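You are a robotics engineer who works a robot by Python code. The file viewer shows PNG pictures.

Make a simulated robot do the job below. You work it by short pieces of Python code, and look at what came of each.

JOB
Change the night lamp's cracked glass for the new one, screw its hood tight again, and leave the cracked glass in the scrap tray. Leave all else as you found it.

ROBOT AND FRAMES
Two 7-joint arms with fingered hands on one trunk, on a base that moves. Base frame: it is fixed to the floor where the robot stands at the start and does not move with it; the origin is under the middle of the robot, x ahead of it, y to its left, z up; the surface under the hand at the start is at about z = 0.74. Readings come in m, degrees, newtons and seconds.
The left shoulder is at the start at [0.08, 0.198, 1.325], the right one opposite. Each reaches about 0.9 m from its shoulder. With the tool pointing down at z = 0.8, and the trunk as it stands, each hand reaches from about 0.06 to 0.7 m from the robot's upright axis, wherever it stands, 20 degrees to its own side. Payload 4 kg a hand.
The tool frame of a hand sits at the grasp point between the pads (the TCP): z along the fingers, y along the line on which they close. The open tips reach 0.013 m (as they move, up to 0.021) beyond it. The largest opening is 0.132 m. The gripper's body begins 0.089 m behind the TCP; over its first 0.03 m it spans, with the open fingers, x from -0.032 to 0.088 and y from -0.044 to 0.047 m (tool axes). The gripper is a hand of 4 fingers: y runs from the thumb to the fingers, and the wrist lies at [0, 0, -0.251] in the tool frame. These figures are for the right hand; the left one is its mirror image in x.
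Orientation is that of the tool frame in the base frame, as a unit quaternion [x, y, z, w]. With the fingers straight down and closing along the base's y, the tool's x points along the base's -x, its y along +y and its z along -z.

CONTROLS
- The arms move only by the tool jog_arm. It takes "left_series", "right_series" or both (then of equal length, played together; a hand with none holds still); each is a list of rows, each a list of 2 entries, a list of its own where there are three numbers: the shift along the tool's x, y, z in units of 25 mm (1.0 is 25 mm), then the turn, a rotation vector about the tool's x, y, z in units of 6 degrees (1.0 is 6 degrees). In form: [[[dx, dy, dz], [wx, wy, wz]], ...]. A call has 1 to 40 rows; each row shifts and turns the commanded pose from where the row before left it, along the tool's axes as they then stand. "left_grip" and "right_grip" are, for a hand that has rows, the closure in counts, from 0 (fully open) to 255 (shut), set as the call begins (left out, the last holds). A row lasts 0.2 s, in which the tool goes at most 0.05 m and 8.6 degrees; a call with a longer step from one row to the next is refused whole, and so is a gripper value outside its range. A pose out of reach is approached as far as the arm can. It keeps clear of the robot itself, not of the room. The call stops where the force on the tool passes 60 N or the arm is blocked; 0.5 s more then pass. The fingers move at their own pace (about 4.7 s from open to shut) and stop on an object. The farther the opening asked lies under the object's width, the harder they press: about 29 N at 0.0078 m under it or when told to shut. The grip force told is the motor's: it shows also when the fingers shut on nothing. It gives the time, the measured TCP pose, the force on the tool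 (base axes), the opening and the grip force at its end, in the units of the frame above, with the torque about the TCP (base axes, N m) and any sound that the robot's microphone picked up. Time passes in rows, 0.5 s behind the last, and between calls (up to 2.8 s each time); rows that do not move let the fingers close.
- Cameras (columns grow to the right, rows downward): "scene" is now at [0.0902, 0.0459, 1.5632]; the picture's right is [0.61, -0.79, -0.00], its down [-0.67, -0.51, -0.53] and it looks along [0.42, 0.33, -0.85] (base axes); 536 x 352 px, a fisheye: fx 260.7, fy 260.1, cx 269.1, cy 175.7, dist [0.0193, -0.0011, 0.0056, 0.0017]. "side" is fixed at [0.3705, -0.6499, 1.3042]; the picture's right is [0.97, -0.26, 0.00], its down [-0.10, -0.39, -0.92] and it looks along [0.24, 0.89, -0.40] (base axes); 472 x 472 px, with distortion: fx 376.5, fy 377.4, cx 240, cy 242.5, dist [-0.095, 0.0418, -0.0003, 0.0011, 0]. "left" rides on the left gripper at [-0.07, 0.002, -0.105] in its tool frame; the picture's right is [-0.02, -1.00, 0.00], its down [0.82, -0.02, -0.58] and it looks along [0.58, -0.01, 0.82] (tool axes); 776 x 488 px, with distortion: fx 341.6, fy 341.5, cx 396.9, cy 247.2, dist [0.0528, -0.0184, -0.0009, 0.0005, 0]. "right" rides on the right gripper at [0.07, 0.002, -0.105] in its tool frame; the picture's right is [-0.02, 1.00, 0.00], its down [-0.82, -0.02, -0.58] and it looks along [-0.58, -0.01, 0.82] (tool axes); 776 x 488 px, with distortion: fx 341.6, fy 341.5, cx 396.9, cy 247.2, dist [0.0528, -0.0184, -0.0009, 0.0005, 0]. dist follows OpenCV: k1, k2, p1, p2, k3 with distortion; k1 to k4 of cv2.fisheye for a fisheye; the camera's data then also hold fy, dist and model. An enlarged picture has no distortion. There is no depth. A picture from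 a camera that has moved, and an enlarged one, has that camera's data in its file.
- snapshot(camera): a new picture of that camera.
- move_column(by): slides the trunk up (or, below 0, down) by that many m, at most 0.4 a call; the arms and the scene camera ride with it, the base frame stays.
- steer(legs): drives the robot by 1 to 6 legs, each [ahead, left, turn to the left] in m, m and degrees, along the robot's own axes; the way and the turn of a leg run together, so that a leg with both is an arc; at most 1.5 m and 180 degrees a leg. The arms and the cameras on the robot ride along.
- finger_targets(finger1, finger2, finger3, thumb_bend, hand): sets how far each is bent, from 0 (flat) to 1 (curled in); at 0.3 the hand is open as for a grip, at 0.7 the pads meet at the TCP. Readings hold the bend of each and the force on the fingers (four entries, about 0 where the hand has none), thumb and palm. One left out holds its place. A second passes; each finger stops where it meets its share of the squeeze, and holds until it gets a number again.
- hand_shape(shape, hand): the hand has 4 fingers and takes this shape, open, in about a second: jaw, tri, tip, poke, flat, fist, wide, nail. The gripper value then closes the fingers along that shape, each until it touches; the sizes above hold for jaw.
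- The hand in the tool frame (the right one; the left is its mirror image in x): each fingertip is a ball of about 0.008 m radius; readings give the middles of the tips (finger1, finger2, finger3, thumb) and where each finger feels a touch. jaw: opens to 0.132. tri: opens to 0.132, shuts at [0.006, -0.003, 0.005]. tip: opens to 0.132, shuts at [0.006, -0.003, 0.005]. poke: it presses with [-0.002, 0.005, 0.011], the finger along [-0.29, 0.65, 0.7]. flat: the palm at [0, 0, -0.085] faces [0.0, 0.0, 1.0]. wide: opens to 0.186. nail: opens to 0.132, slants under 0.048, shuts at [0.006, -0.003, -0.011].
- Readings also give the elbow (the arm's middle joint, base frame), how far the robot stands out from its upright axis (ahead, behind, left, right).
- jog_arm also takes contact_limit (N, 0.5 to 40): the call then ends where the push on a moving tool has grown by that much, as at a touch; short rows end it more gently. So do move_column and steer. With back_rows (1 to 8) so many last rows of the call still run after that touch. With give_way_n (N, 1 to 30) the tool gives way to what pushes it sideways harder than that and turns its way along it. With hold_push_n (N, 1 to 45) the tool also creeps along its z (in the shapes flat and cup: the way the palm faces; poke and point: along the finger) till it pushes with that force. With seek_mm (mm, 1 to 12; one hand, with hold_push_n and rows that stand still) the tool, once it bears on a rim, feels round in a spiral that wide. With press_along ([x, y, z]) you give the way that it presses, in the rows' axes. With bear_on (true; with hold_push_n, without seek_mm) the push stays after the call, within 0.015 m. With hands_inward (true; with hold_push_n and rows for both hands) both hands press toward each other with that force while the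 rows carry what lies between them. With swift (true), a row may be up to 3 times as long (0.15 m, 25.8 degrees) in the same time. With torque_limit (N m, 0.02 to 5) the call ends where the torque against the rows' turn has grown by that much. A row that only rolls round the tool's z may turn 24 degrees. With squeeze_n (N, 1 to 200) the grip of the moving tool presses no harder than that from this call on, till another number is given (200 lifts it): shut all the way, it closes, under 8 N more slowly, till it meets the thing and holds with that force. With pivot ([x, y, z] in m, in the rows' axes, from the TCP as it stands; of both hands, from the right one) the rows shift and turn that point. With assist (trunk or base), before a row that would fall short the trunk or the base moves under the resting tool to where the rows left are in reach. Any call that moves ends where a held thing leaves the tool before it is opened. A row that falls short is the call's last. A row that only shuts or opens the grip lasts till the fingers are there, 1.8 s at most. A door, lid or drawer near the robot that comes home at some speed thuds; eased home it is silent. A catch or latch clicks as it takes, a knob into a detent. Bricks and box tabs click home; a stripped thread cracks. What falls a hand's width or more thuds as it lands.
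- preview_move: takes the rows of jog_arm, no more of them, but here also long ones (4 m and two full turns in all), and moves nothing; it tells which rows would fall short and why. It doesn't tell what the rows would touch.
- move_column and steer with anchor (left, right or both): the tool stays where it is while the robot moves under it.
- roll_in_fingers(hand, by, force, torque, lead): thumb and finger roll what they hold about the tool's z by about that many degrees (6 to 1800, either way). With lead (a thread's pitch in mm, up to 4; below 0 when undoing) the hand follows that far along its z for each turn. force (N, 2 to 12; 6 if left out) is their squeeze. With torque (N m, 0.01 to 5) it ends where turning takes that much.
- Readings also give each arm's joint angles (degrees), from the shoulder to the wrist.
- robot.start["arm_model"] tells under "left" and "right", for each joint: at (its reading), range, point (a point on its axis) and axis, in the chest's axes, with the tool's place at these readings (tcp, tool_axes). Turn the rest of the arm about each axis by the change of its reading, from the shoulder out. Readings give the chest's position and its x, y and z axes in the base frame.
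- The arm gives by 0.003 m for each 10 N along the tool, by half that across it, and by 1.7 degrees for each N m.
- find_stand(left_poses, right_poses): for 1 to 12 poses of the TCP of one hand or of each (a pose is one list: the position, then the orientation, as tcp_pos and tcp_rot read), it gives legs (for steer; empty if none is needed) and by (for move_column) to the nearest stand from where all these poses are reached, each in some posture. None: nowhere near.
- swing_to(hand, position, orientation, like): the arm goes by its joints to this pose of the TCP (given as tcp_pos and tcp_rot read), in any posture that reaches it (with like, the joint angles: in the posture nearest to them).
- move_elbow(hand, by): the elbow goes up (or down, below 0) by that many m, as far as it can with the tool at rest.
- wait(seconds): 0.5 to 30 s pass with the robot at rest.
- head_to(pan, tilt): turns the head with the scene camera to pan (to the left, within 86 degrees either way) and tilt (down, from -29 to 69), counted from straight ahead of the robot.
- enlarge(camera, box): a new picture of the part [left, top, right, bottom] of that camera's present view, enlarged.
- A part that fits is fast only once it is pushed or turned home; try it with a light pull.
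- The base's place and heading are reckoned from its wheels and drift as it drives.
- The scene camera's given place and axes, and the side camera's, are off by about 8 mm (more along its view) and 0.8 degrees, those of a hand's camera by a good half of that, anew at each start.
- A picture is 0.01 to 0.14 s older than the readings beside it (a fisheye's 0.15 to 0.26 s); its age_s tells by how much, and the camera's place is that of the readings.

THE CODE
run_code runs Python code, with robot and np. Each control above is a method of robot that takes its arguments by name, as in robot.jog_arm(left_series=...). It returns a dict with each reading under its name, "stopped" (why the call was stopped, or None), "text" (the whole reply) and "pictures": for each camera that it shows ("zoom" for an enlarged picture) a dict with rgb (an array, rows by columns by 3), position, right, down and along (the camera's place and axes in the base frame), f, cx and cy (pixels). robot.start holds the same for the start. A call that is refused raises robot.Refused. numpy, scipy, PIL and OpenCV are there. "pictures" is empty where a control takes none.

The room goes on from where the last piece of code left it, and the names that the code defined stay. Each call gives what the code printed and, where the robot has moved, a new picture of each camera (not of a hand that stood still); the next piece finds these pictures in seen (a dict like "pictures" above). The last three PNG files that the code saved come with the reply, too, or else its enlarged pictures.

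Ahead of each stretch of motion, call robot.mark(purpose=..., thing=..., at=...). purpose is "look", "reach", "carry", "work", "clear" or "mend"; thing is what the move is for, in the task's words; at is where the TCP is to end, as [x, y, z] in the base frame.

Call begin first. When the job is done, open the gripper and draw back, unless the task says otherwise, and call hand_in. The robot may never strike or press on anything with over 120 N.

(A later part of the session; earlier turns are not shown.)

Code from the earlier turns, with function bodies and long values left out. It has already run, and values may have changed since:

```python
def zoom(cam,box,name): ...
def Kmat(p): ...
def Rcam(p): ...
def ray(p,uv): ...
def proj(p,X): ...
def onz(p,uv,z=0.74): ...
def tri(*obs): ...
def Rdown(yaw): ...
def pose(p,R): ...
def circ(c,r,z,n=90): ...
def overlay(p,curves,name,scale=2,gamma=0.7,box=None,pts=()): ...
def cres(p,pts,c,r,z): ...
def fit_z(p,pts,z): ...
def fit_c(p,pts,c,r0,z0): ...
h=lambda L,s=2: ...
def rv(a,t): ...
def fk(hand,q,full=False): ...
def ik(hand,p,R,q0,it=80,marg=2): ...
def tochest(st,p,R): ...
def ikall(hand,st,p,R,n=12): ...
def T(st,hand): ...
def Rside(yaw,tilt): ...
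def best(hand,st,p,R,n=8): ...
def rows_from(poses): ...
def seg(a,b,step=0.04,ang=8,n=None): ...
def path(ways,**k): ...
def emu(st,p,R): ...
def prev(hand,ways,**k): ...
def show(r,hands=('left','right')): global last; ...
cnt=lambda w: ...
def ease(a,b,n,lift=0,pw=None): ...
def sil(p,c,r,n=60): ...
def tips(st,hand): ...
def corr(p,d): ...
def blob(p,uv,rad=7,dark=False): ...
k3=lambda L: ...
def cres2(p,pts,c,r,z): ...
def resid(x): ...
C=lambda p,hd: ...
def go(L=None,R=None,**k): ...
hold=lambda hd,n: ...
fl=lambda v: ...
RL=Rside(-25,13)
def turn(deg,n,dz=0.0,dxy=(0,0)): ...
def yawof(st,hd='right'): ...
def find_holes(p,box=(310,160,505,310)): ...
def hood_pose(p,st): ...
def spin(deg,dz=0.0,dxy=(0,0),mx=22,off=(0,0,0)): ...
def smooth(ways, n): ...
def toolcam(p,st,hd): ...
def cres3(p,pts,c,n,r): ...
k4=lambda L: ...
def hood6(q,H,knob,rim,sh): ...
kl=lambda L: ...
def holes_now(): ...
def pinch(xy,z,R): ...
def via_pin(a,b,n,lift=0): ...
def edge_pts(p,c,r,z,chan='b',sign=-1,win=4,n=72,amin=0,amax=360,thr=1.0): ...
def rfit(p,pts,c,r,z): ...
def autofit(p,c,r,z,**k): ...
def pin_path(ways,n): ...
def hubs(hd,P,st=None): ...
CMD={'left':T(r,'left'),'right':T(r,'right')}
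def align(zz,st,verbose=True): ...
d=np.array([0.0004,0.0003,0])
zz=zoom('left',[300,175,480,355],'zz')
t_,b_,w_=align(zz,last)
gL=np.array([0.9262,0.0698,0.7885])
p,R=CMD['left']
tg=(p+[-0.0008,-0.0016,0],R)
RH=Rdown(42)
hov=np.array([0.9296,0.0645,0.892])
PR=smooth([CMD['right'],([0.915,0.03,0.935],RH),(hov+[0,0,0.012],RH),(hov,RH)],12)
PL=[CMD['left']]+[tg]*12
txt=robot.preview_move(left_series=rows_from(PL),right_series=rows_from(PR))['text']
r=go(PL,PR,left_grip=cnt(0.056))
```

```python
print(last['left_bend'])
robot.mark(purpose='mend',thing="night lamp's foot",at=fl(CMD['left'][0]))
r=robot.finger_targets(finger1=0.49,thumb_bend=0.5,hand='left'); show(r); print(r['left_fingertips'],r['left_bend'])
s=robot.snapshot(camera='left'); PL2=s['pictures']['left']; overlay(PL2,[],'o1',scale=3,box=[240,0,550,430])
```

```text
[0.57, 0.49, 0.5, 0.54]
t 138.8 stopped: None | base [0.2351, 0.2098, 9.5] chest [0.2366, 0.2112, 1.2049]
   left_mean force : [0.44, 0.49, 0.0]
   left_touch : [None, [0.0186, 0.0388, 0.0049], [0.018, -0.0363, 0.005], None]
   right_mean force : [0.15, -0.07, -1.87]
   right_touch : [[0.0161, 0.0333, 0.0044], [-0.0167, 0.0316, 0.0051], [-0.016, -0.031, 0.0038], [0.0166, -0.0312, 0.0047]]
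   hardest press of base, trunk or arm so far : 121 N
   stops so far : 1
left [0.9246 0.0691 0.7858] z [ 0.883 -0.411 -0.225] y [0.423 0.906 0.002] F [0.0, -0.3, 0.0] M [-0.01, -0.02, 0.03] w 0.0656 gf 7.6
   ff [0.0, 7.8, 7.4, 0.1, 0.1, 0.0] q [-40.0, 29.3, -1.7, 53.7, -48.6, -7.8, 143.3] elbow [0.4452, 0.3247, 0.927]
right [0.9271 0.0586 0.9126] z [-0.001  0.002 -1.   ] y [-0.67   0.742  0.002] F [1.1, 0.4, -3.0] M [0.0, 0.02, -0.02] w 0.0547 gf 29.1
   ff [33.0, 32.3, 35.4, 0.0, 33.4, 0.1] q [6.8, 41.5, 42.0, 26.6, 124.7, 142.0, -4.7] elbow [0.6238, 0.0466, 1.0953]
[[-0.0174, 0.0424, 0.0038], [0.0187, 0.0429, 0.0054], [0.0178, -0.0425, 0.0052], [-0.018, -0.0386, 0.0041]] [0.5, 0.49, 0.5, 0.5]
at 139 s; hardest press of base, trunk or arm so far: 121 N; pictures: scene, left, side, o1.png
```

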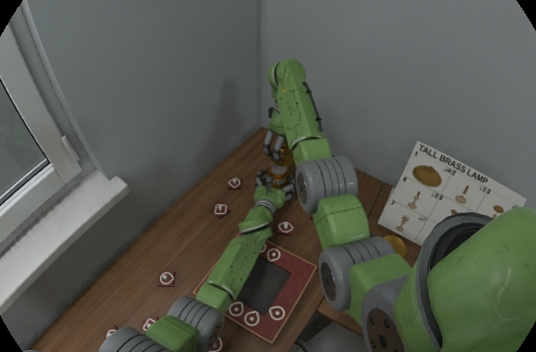

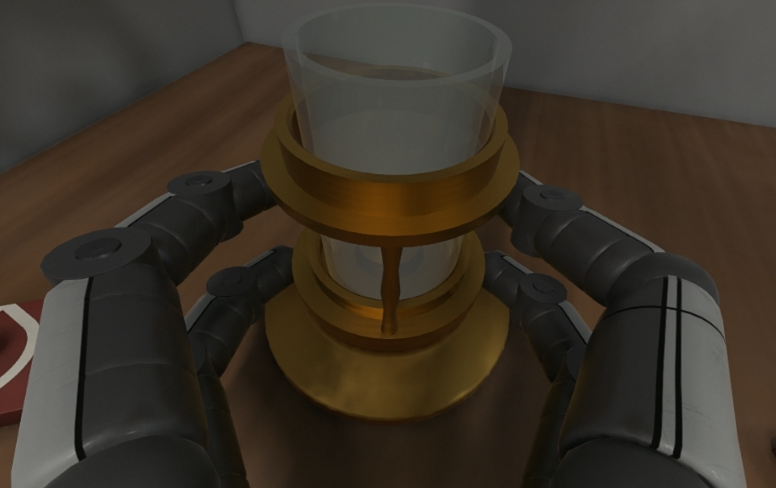

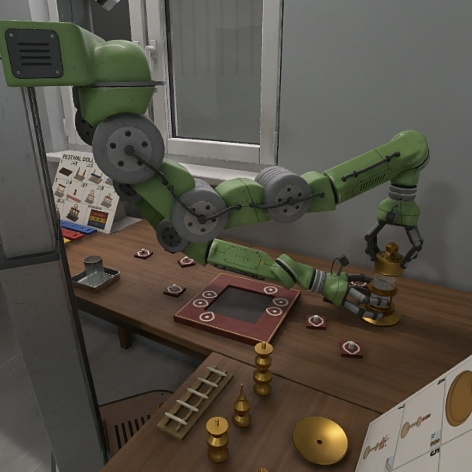

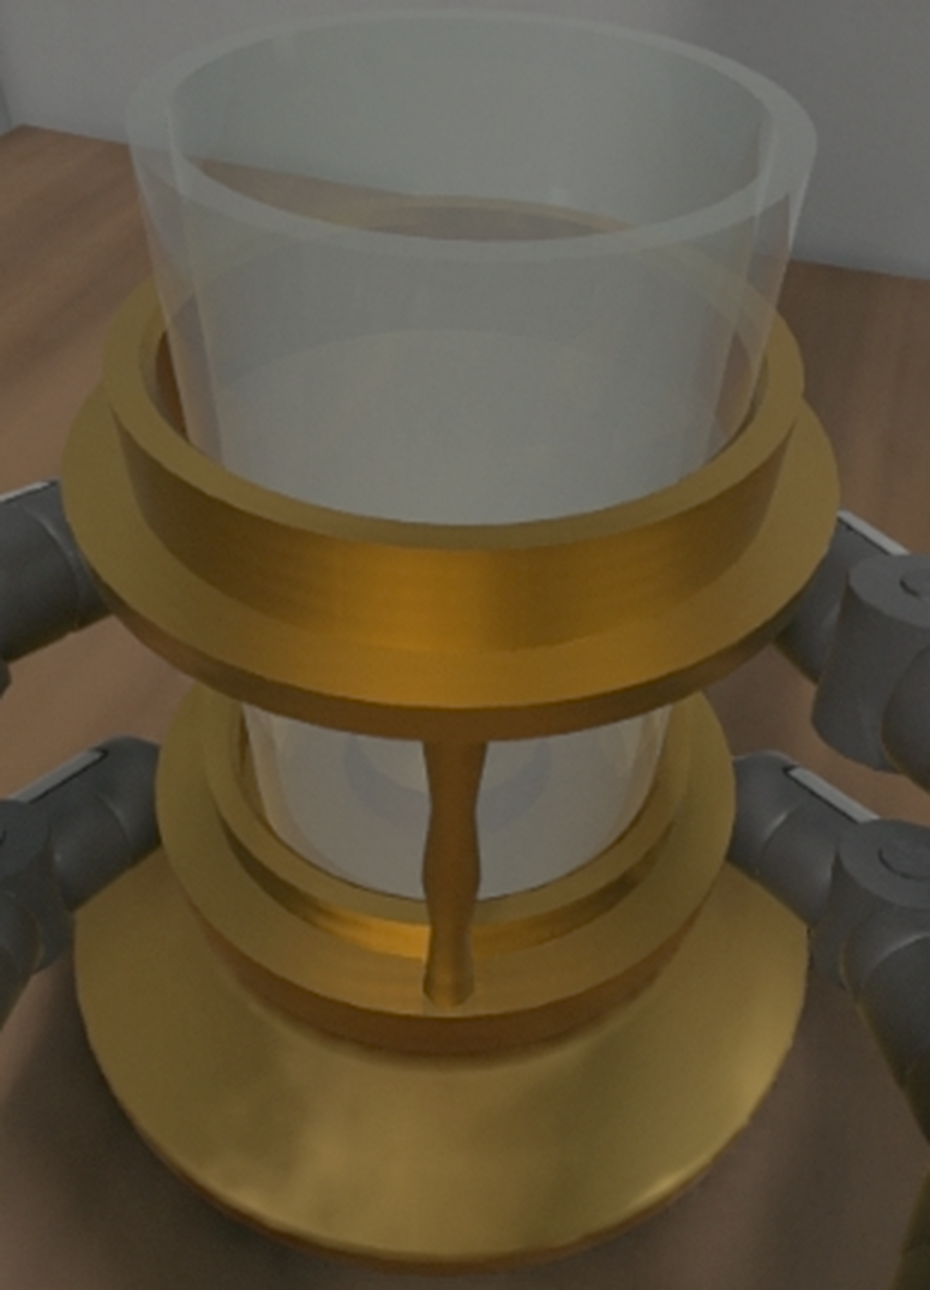

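```python
robot.mark(purpose='carry',thing="night lamp's hood",at=[0.9296,0.0645,0.86])
CMD['right']=T(last,'right')
hov=np.array([0.9292,0.0650,0.889])
r=go(R=ease(CMD['right'],(hov,RH),5)); rH=last
w17=zoom('side',[340,242,420,322],'w17')
PL3=robot.snapshot(camera='left')['pictures']['left']; PR3=robot.snapshot(camera='right')['pictures']['right']
overlay(w17,[],'o1',scale=3,box=[130,30,380,360]); overlay(PL3,[],'o2',scale=3,box=[200,0,600,270]); overlay(PR3,[],'o3',scale=4,box=[285,30,530,250])
```

```text
t 140.3 stopped: None | base [0.2351, 0.2098, 9.5] chest [0.2366, 0.2113, 1.205]
   left_touch : [None, [0.0179, 0.0381, 0.0053], [0.0182, -0.0377, 0.0053], None]
   right_touch : [[0.0162, 0.0329, 0.0037], [-0.0156, 0.0315, 0.0049], [-0.0163, -0.0313, 0.0038], [0.0165, -0.0312, 0.0053]]
   right joints allow a turn about the tool's z of : [180.0, -180.0]
   hardest press of base, trunk or arm so far : 121 N
   stops so far : 1
left [0.9246 0.0691 0.7858] z [ 0.883 -0.411 -0.225] y [0.423 0.906 0.002] F [0.1, 0.5, 0.3] M [0.01, 0.04, 0.04] w 0.0656 gf 7.4
   ff [0.0, 7.6, 7.4, 0.0, 0.1, 0.1] q [-40.0, 29.3, -1.7, 53.7, -48.5, -7.8, 143.3] elbow [0.4452, 0.3247, 0.927]
right [0.9312 0.0649 0.8892] z [-0.003  0.001 -1.   ] y [-0.67   0.742  0.003] F [1.1, 0.4, -2.1] M [0.01, 0.02, 0.01] w 0.0547 gf 28.2
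   ff [32.9, 32.3, 35.4, 0.0, 33.4, 0.0] q [6.3, 41.4, 37.6, 29.1, 127.5, 138.1, -1.4] elbow [0.6266, 0.0476, 1.0853]
w17 (472, 472, 3) {'position': array([ 0.3705, -0.6499,  1.3042]), 'right': array([ 0.9663, -0.2576,  0.    ]), 'down': array([-0.1028, -0.3855, -0.917 ]), 'along': array([ 0.2362,  0.886 , -0.399 ]), 'f': 2127.3, 'cx': -568.3, 'cy': 8.0, 'age_s': 0.027}
at 140 s; hardest press of base, trunk or arm so far: 121 N; pictures: scene, right, side, o1.png, o2.png, o3.png
```

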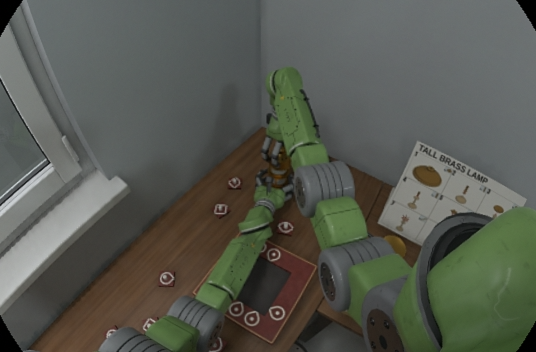

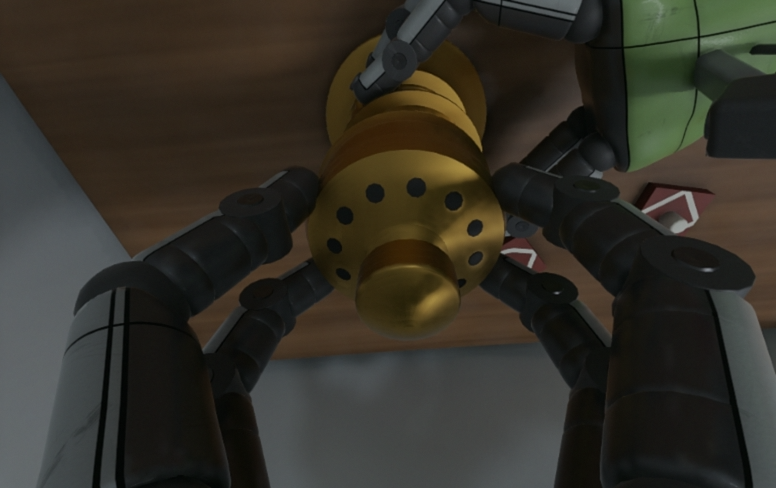

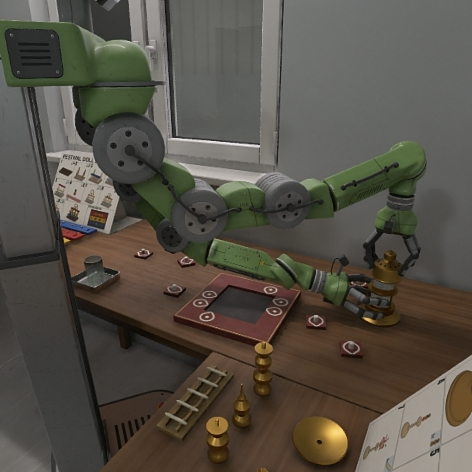

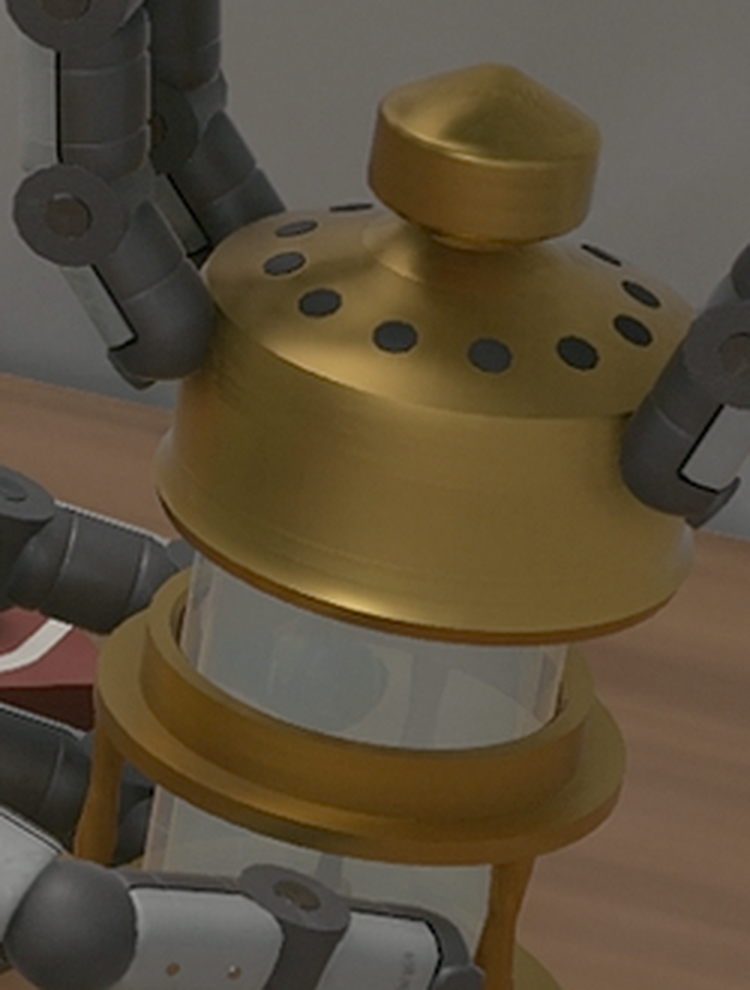

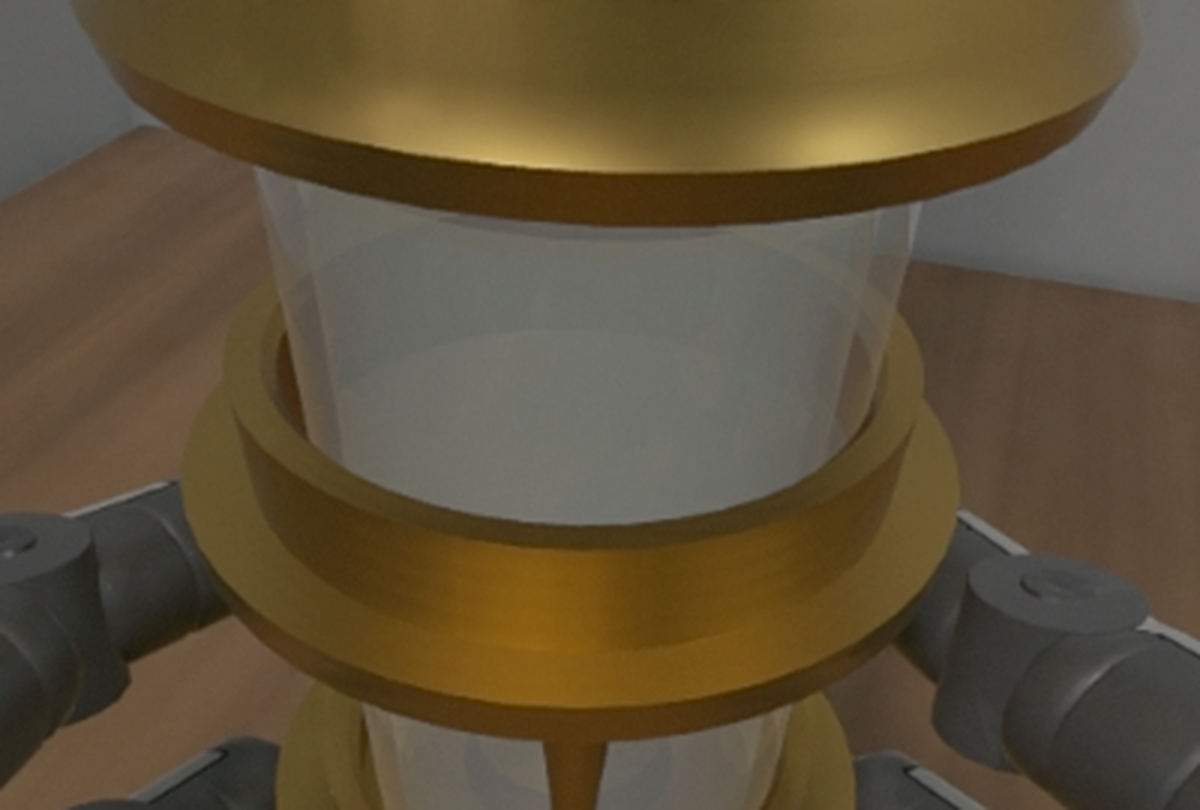

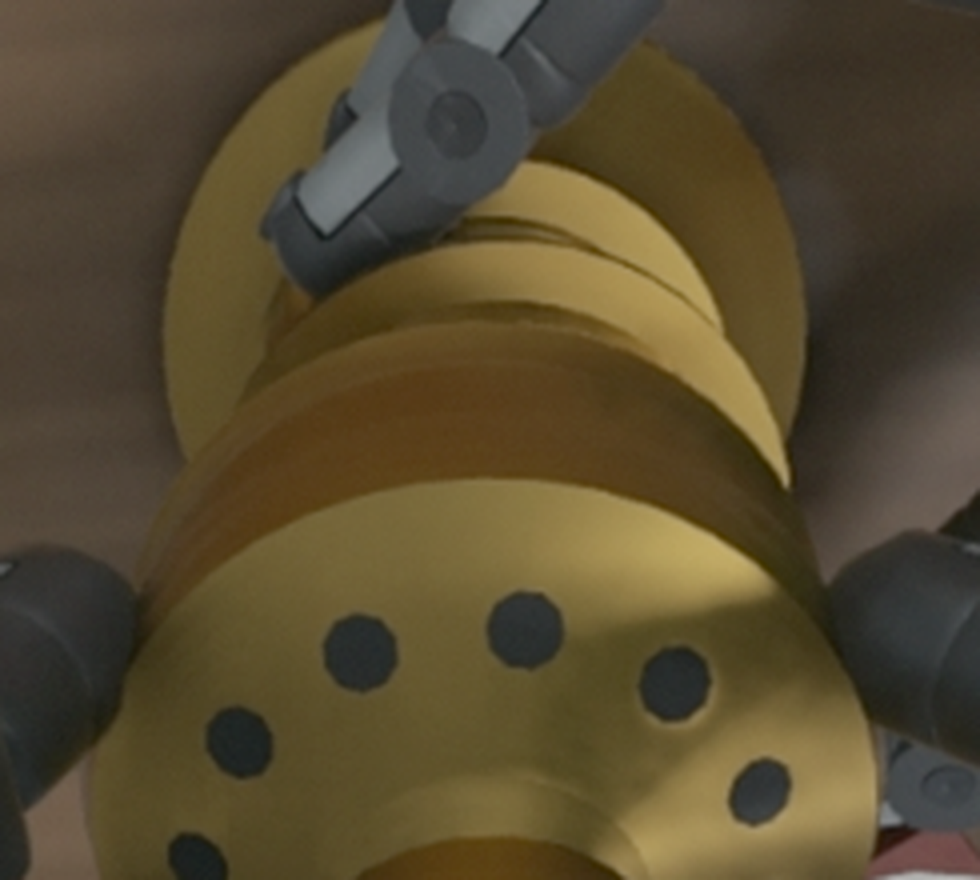

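```python
def lateral(q,lampPts,zl,hoodPts,zh):
    a,e1=fit_z(q,lampPts,zl); b,e2=fit_z(q,hoodPts,zh); o=q['position'][:2]
    u=(b[:2]-o)/np.linalg.norm(b[:2]-o); n=np.array([-u[1],u[0]]); print(a,e1,b,e2,'n',n,'hood-lamp',round(float((b[:2]-a[:2])@n),4)); return n,(b[:2]-a[:2])@n
ks=lambda L:h(L,3)+[130,30]; k2=lambda L:h(L,3)+[200,0]; kr=lambda L:h(L,4)+[285,30]
E=[lateral(w17,ks([(97,675),(120,728),(200,787),(320,830),(450,843),(560,822),(622,775),(622,738),(597,700),(115,630),(145,608)]),0.8225,ks([(155,468),(175,512),(250,570),(370,617),(500,634),(610,622),(680,585),(696,548),(165,438)]),0.860),
 lateral(C(PL3,'left'),k2([(222,365),(265,455),(400,527),(575,549),(750,523),(880,455),(924,375),(905,322),(245,310)]),0.832,k2([(72,5),(130,70),(280,130),(450,162),(650,173),(850,162),(1020,127),(1120,78),(1141,30)]),0.860),
 lateral(C(PR3,'right'),kr([(163,340),(195,195),(290,70),(370,25),(680,60),(760,160),(806,320),(790,440),(183,455)]),0.7455,kr([(140,580),(200,452),(330,352),(480,321),(660,368),(780,485),(818,570)]),0.860)]
A=np.array([e[0] for e in E]);b=np.array([e[1] for e in E]); dH=np.linalg.lstsq(A,b,rcond=None)[0]; print(dH,A@dH-b)
print('holes side',fit_z(w17,ks([(296,228),(284,263),(320,302),(395,336),(489,355),(577,352),(633,329),(641,294)]),0.8965))
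print('knob side',fit_z(w17,ks([(380,110),(410,140),(480,162),(560,163),(600,142)]),0.9205))
```

```text
[0.9318 0.0488 0.0369] 0.54 [0.9319 0.0427 0.0367] 0.48 n [-0.7769  0.6297] hood-lamp -0.0039
[0.9261 0.0667 0.0306] 1.13 [0.9171 0.0688 0.0318] 0.41 n [0.4336 0.9011] hood-lamp -0.002
[0.9301 0.0703 0.0551] 0.39 [0.9306 0.0668 0.0358] 0.34 n [-0.6779  0.7351] hood-lamp -0.0029
[ 0.0018 -0.003 ] [ 0.0006  0.0001 -0.0006]
holes side (array([0.9322, 0.0433, 0.0242]), 0.13)
knob side (array([0.9332, 0.0445, 0.0146]), 0.14)
at 140 s; hardest press of base, trunk or arm so far: 121 N; pictures: none, as the robot has not moved
```

```python
p,R=CMD['right']; d=np.array([-0.0012,0.003,0])
PR=[CMD['right']]+[(p+d*min(1,z/0.004)+[0,0,-z],R) for z in [0.002,0.004,0.008,0.012,0.016,0.019]]
r=go(R=PR,contact_limit=3)
w17=zoom('side',[340,242,420,322],'w17')
PL3=robot.snapshot(camera='left')['pictures']['left']; PR3=robot.snapshot(camera='right')['pictures']['right']
overlay(w17,[],'o1',scale=3,box=[130,30,380,360]); overlay(PL3,[],'o2',scale=3,box=[200,0,600,270]); overlay(PR3,[],'o3',scale=4,box=[285,30,530,250])
```

```text
t 142.0 stopped: None | base [0.2351, 0.2098, 9.5] chest [0.2366, 0.2113, 1.2049]
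   left_touch : [None, [0.0191, 0.0387, 0.0045], [0.0178, -0.0359, 0.0054], None]
   right_touch : [[0.0167, 0.0332, 0.0049], [-0.0158, 0.0316, 0.0055], [-0.0166, -0.031, 0.0034], [0.0169, -0.0307, 0.0054]]
   right joints allow a turn about the tool's z of : [180.0, -180.0]
   hardest press of base, trunk or arm so far : 121 N
   stops so far : 1
left [0.9246 0.0691 0.7858] z [ 0.883 -0.411 -0.225] y [0.423 0.906 0.002] F [0.3, 0.7, 0.0] M [0.02, -0.01, 0.02] w 0.0656 gf 7.8
   ff [0.0, 7.6, 7.4, 0.0, 0.0, 0.0] q [-40.0, 29.3, -1.7, 53.7, -48.6, -7.8, 143.3] elbow [0.4452, 0.3247, 0.927]
right [0.9291 0.0686 0.8708] z [-0.003  0.001 -1.   ] y [-0.67   0.742  0.003] F [0.3, 0.5, -2.6] M [-0.01, 0.0, 0.02] w 0.0546 gf 29.0
   ff [32.9, 32.4, 35.4, 0.0, 33.4, 0.0] q [5.9, 40.2, 35.5, 31.1, 129.2, 135.7, 0.8] elbow [0.6245, 0.0472, 1.0694]
w17 (472, 472, 3) {'position': array([ 0.3705, -0.6499,  1.3042]), 'right': array([ 0.9663, -0.2576,  0.    ]), 'down': array([-0.1028, -0.3855, -0.917 ]), 'along': array([ 0.2362,  0.886 , -0.399 ]), 'f': 2127.3, 'cx': -568.3, 'cy': 8.0, 'age_s': 0.026}
at 142 s; hardest press of base, trunk or arm so far: 121 N; pictures: scene, right, side, o1.png, o2.png, o3.png
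```

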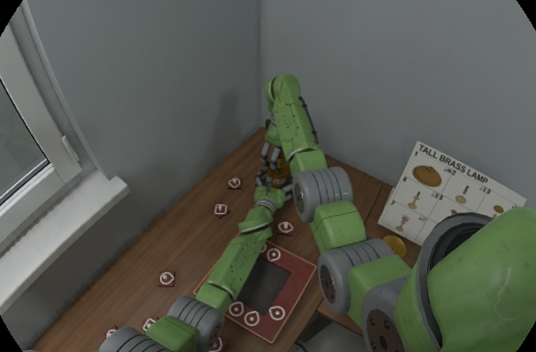

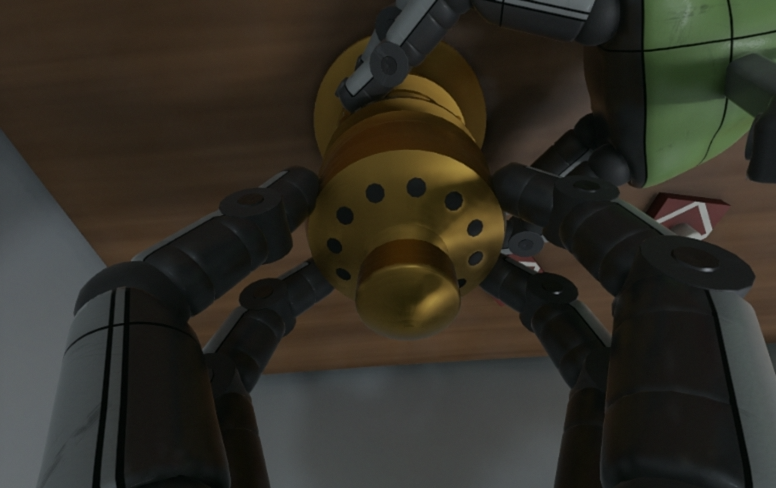

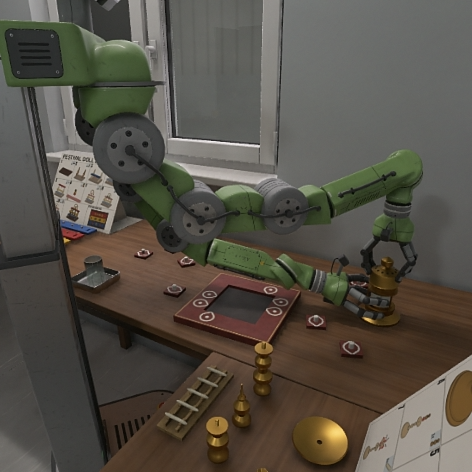

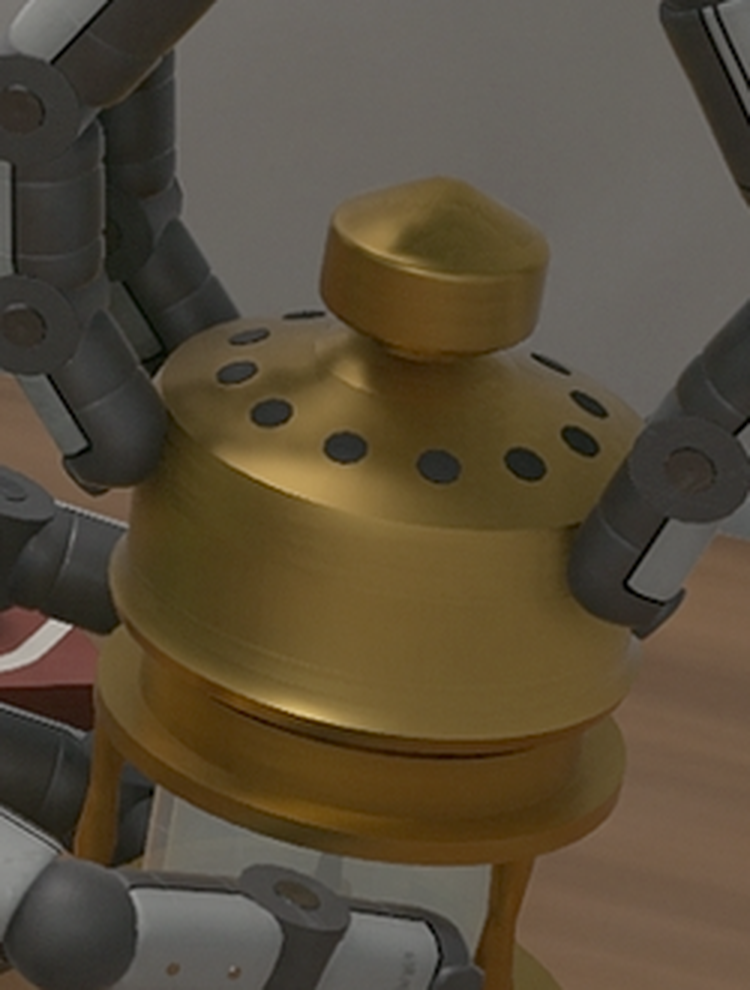

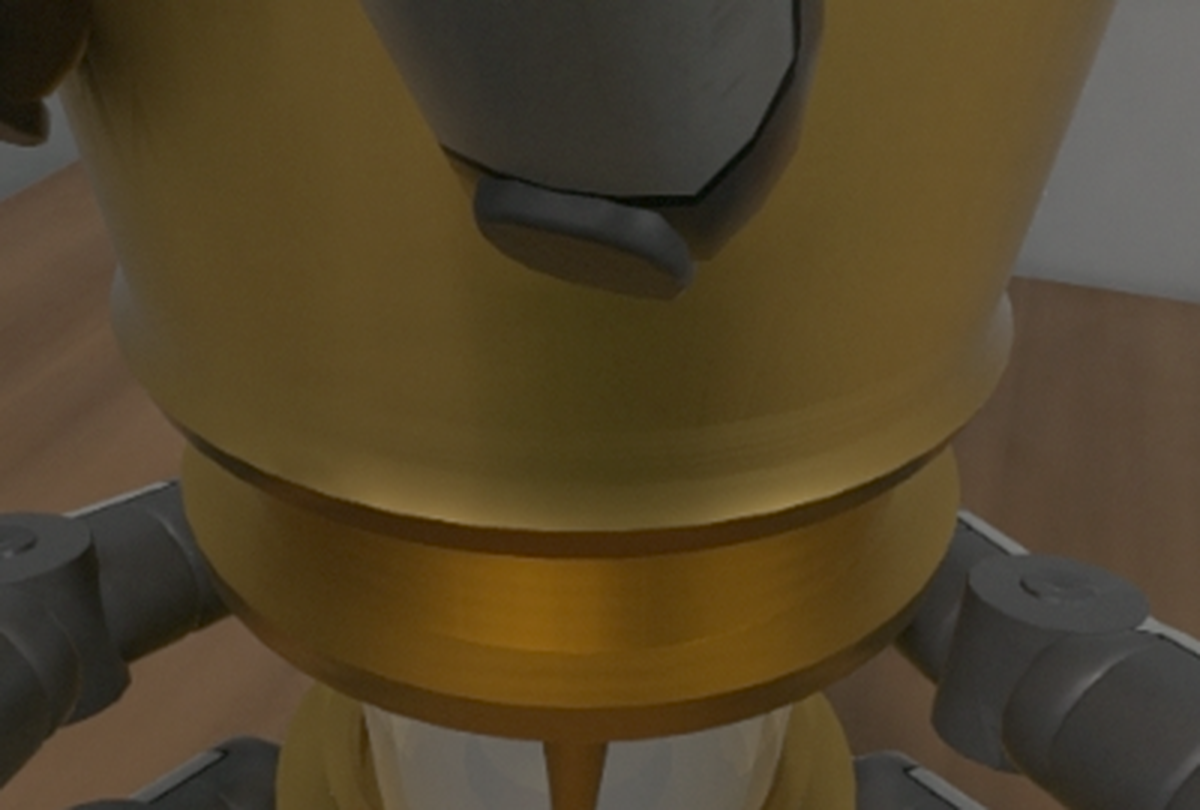

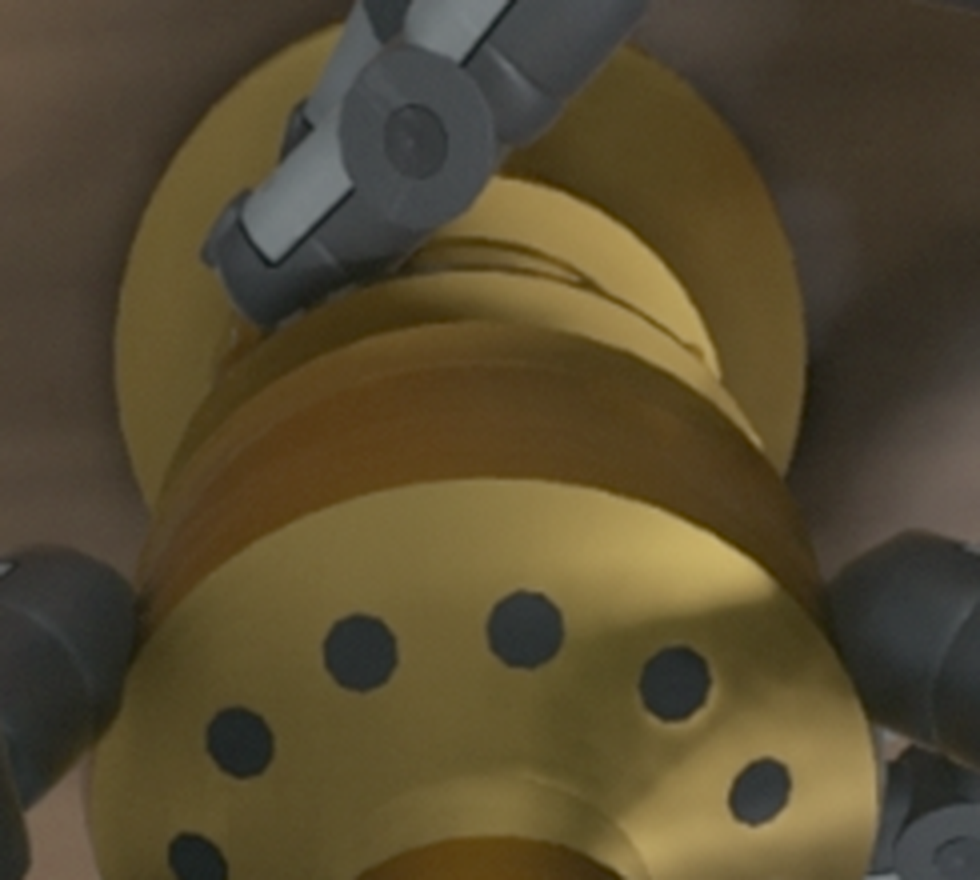

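```python
E=[lateral(w17,ks([(97,675),(120,728),(200,787),(320,830),(450,843),(560,822),(622,775),(622,738),(597,700),(115,630),(145,608)]),0.8225,ks([(107,573),(128,620),(205,680),(325,727),(455,741),(560,730),(625,697),(642,658),(120,540)]),0.8415),
 lateral(C(PL3,'left'),k2([(182,480),(230,597),(380,682),(575,708),(760,682),(905,597),(960,495)]),0.8225,k2([(110,310),(140,385),(230,457),(400,513),(600,531),(800,508),(930,452),(995,390),(1014,330)]),0.8415),
 lateral(C(PR3,'right'),kr([(114,350),(150,195),(250,75),(330,28),(660,68),(755,175),(806,340),(786,470),(150,505)]),0.7455,kr([(140,580),(200,452),(330,352),(480,321),(660,368),(780,485),(818,570)]),0.8415)]
A=np.array([e[0] for e in E]);b=np.array([e[1] for e in E]); dH=np.linalg.lstsq(A,b,rcond=None)[0]; print(dH,A@dH-b)
```

```text
[0.9318 0.0488 0.0369] 0.54 [0.9287 0.0454 0.0368] 0.37 n [-0.7798  0.626 ] hood-lamp 0.0003
[0.9252 0.0672 0.0362] 1.05 [0.9193 0.0704 0.0337] 0.43 n [0.4072 0.9133] hood-lamp 0.0004
[0.9311 0.071  0.0553] 0.49 [0.9295 0.0714 0.0361] 0.35 n [-0.6809  0.7324] hood-lamp 0.0014
[-0.0004  0.0007] [ 0.0005  0.0001 -0.0005]
at 142 s; hardest press of base, trunk or arm so far: 121 N; pictures: none, as the robot has not moved
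```

```python
p,R=CMD['right']; d=np.array([0.0002,-0.0005,0])
PR=[CMD['right']]+[(p+d*min(1,z/0.003)+[0,0,-z],R) for z in np.arange(1,12)*0.0015]
r=go(R=PR,contact_limit=4)
w19=zoom('side',[340,252,420,332],'w19')
PL3=robot.snapshot(camera='left')['pictures']['left']; overlay(PL3,[],'o2',scale=1,gamma=0.6); holes_now()
```

```text
t 144.0 stopped: stopped in row 7 (right hand): the force on the tool changed by as much as was asked; the commanded pose now lies on the row's line, as far along as the tool got | base [0.2351, 0.2098, 9.5] chest [0.236, 0.2113, 1.2044]
   left_touch : [None, [0.018, 0.0378, 0.0054], [0.0178, -0.0357, 0.0053], None]
   right_touch : [[0.0161, 0.0327, 0.0042], [-0.0158, 0.0324, 0.0045], [-0.016, -0.0317, 0.0043], [0.0167, -0.0313, 0.0053]]
   right joints allow a turn about the tool's z of : [180.0, -180.0]
   hardest press of base, trunk or arm so far : 121 N
   stops so far : 1
   stopped in row 7 (right hand) : the force on the tool changed by as much as was asked; the commanded pose now lies on the row's line, as far along as the tool got
left [0.9246 0.0691 0.7859] z [ 0.883 -0.411 -0.225] y [0.423 0.906 0.002] F [2.1, 0.3, 0.4] M [0.02, -0.01, 0.03] w 0.0656 gf 7.1
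   ff [0.1, 7.9, 7.0, 0.0, 0.1, 0.0] q [-40.0, 29.4, -1.8, 53.7, -48.7, -7.8, 143.4] elbow [0.4452, 0.3247, 0.927]
right [0.9305 0.0672 0.8621] z [-0.001  0.002 -1.   ] y [-0.668  0.744  0.002] F [-4.6, -1.6, -0.9] M [-0.02, 0.0, -0.01] w 0.0547 gf 28.8
   ff [34.1, 32.2, 34.4, 0.1, 34.0, 0.1] q [5.9, 40.4, 34.0, 31.5, 130.1, 134.3, 1.7] elbow [0.6216, 0.0478, 1.0677]
w19 (472, 472, 3) {'position': array([ 0.3705, -0.6499,  1.3042]), 'right': array([ 0.9663, -0.2576,  0.    ]), 'down': array([-0.1028, -0.3855, -0.917 ]), 'along': array([ 0.2362,  0.886 , -0.399 ]), 'f': 2123.0, 'cx': -567.2, 'cy': -48.9, 'age_s': 0.032}
holes [[416.1, 187.0], [374.9, 192.7], [453.4, 200.1], [344.6, 215.0]]
at 144 s; hardest press of base, trunk or arm so far: 121 N; pictures: scene, right, side, w19.png, o2.png
```

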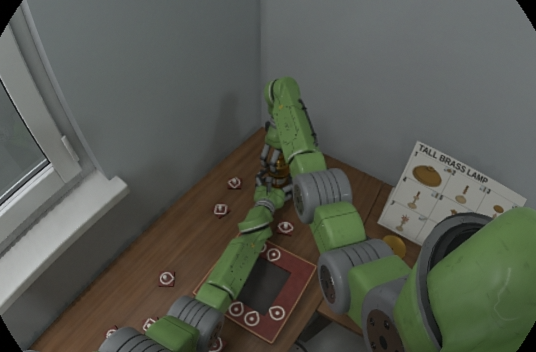

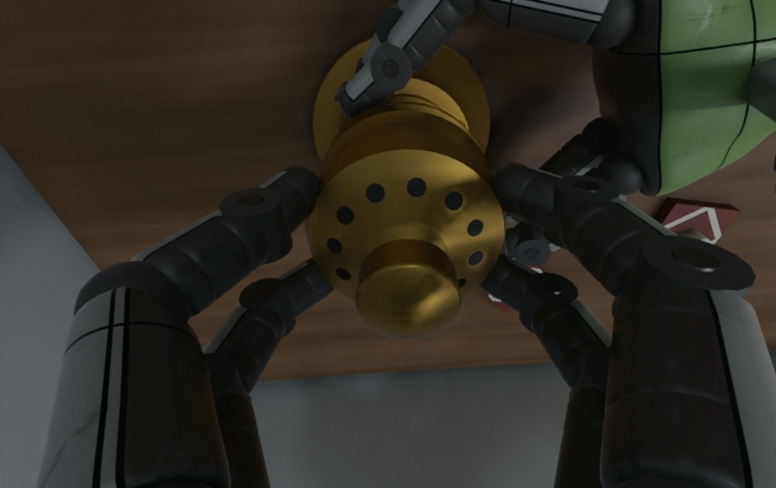

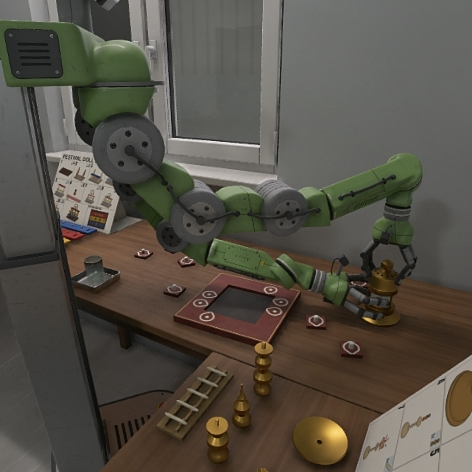

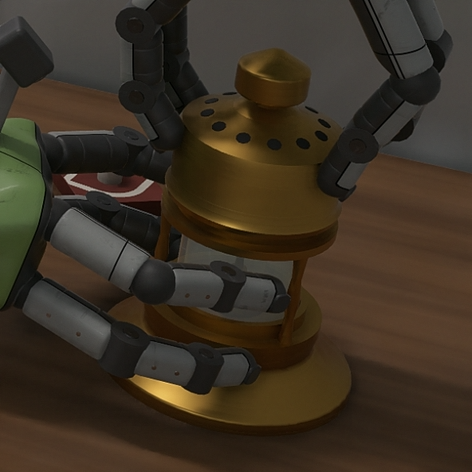

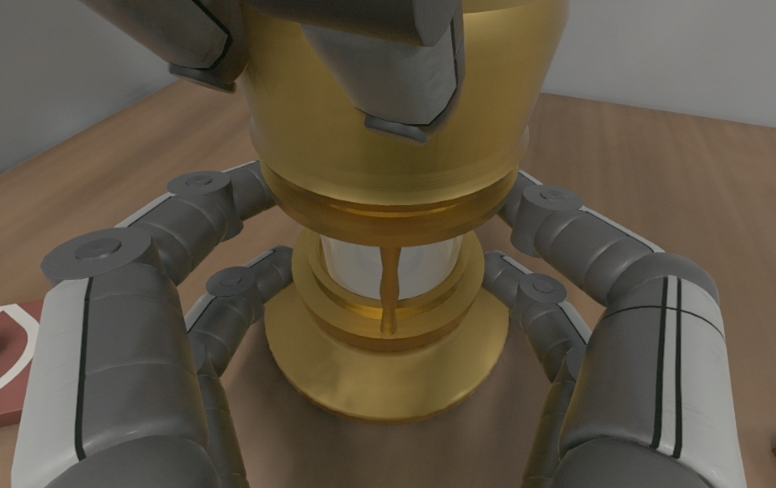

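```python
OFF=np.array([0,0.001,0])
robot.mark(purpose='work',thing="night lamp's hood",at=[0.93,0.068,0.856])
r=go(R=spin(-162,dxy=(-0.0008,0),mx=14,off=OFF),hold_push_n=4,torque_limit=0.25); print(yawof(r))
w20=zoom('side',[340,252,420,332],'w20')
PL3=robot.snapshot(camera='left')['pictures']['left']; overlay(PL3,[],'o2',scale=1,gamma=0.6); holes_now()
```

```text
t 147.1 stopped: None | base [0.2351, 0.2098, 9.5] chest [0.2356, 0.211, 1.2045]
   left_touch : [None, [0.0182, 0.0377, 0.0044], [0.0175, -0.0358, 0.005], None]
   right_touch : [[0.0176, 0.0326, 0.0029], [-0.016, 0.0324, 0.0043], [-0.0174, -0.0312, 0.0036], [0.0172, -0.0307, 0.0048]]
   right joints allow a turn about the tool's z of : [20.0, -340.0]
   hardest press of base, trunk or arm so far : 121 N
   stops so far : 1
left [0.9245 0.0691 0.786 ] z [ 0.881 -0.415 -0.227] y [0.427 0.904 0.003] F [1.0, 1.5, -0.6] M [0.06, -0.01, 0.0] w 0.0656 gf 8.0
   ff [0.1, 8.4, 6.6, 0.0, 0.1, 0.0] q [-39.9, 29.5, -1.8, 53.6, -48.7, -7.7, 143.4] elbow [0.4452, 0.3247, 0.927]
right [0.9273 0.0685 0.8615] z [ 0.002  0.001 -1.   ] y [ 0.864 -0.504  0.001] F [-3.1, -4.5, 2.8] M [-0.02, -0.01, 0.01] w 0.055 gf 29.3
   ff [32.2, 34.3, 36.9, 0.1, 33.8, 0.1] q [5.9, 48.1, 9.5, 54.6, 121.2, 146.4, 155.0] elbow [0.6305, 0.0482, 1.0328]
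-120.25
w20 (472, 472, 3) {'position': array([ 0.3705, -0.6499,  1.3042]), 'right': array([ 0.9663, -0.2576,  0.    ]), 'down': array([-0.1028, -0.3855, -0.917 ]), 'along': array([ 0.2362,  0.886 , -0.399 ]), 'f': 2123.0, 'cx': -567.2, 'cy': -48.9, 'age_s': 0.031}
holes [[415.4, 187.6], [374.0, 193.4], [452.7, 201.3], [343.5, 216.1]]
at 147 s; hardest press of base, trunk or arm so far: 121 N; pictures: scene, right, side, w20.png, o2.png
```

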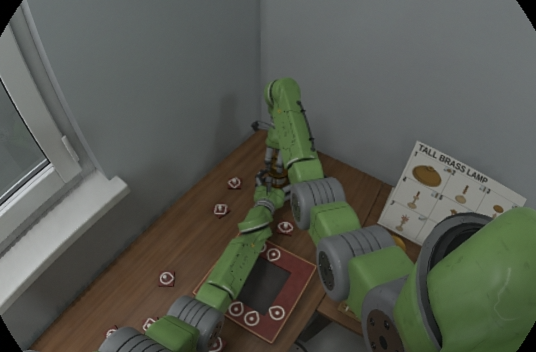

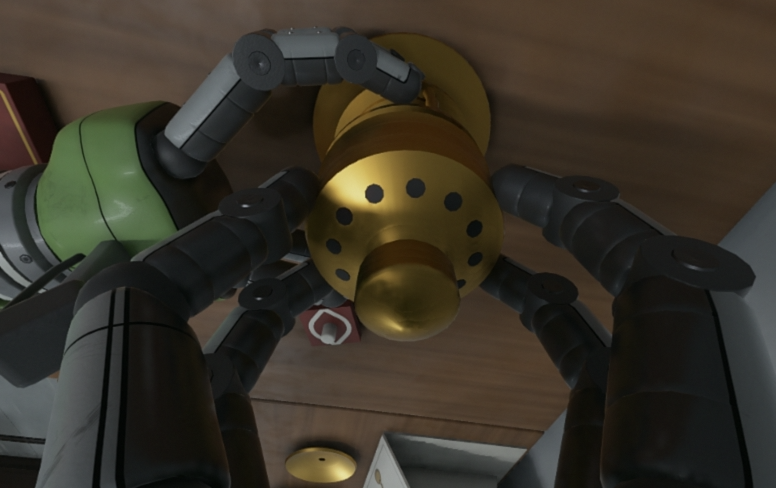

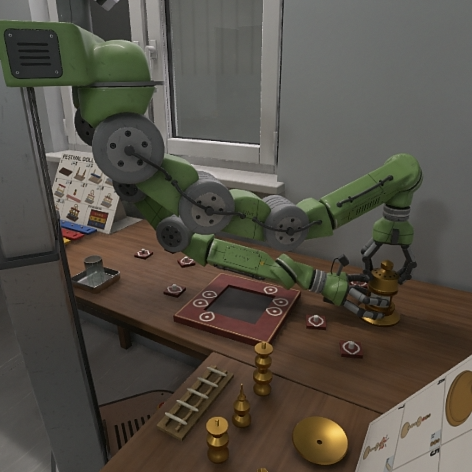

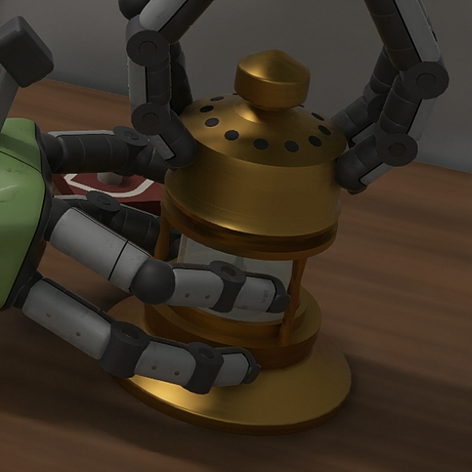

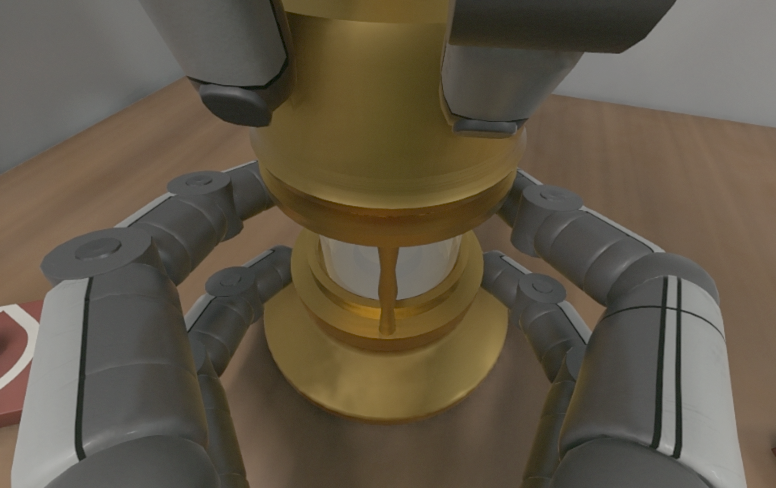

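```python
AX=np.array([0.9290,0.0678])
def rewind(deg,z):
    r=go(R=hold('right',1),right_grip=cnt(0.078))
    assert max(r['right_finger forces'])<1
    p,R=T(r,'right'); CMD['right']=(p,CMD['right'][1])
    r=go(R=spin(deg,dz=z-p[2],dxy=AX-p[:2])); print(yawof(r))
    hp=hood_pose(robot.snapshot(camera='right')['pictures']['right'],r); print(hp); return hp
hp=rewind(327,0.857)
```

```text
t 149.3 stopped: None | base [0.2351, 0.2098, 9.5] chest [0.2364, 0.2116, 1.2045]
   left_mean force : [0.75, 0.73, 0.01]
   left_touch : [None, [0.0179, 0.0377, 0.0051], [0.0183, -0.0351, 0.0039], None]
   right_mean force : [0.19, -0.11, -0.3]
   right joints allow a turn about the tool's z of : [20.0, -340.0]
   hardest press of base, trunk or arm so far : 121 N
   stops so far : 1
left [0.9246 0.0692 0.7859] z [ 0.883 -0.411 -0.228] y [0.423 0.906 0.001] F [0.4, 0.8, 0.0] M [0.02, -0.02, -0.02] w 0.0656 gf 7.0
   ff [0.0, 7.8, 7.1, 0.0, 0.1, 0.0] q [-40.0, 29.4, -1.7, 53.7, -48.6, -7.8, 143.3] elbow [0.4452, 0.3247, 0.927]
right [0.9272 0.0687 0.8613] z [ 0.001  0.003 -1.   ] y [ 0.864 -0.504 -0.001] F [-0.1, 0.7, 0.5] M [0.02, -0.02, -0.01] w 0.0777 gf 0.2
   ff [0.1, 0.1, 0.1, 0.1, 0.0, 0.0] q [5.9, 47.9, 9.7, 54.7, 121.0, 146.7, 154.7] elbow [0.6305, 0.0482, 1.0328]
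t 153.0 stopped: None | base [0.2351, 0.2098, 9.5] chest [0.2364, 0.2117, 1.2044]
   left_touch : [None, [0.018, 0.038, 0.0048], [0.018, -0.0354, 0.0055], None]
   right joints allow a turn about the tool's z of : [340.0, -20.0]
   hardest press of base, trunk or arm so far : 121 N
   stops so far : 1
left [0.9246 0.0692 0.7859] z [ 0.883 -0.41  -0.228] y [0.421 0.907 0.003] F [0.8, -0.2, 0.3] M [0.02, 0.01, -0.03] w 0.0656 gf 7.0
   ff [0.1, 7.8, 7.1, 0.0, 0.0, 0.1] q [-40.0, 29.4, -1.7, 53.7, -48.6, -7.8, 143.3] elbow [0.4452, 0.3247, 0.927]
right [0.9311 0.0679 0.8548] z [-0.002 -0.    -1.   ] y [ 0.459 -0.889 -0.   ] F [1.5, 0.2, -0.1] M [-0.03, -0.05, -0.01] w 0.0776 gf 0.1
   ff [0.0, 0.1, 0.0, 0.0, 0.1, 0.0] q [5.8, 39.0, 44.1, 17.2, 136.2, 124.7, -157.1] elbow [0.6213, 0.0476, 1.0914]
-152.71
(array([0.927 , 0.0672, 0.8681]), array([-0.004 , -0.0012, -0.0133]), 8, -8.4)
at 153 s; hardest press of base, trunk or arm so far: 121 N; pictures: scene, right, side
```

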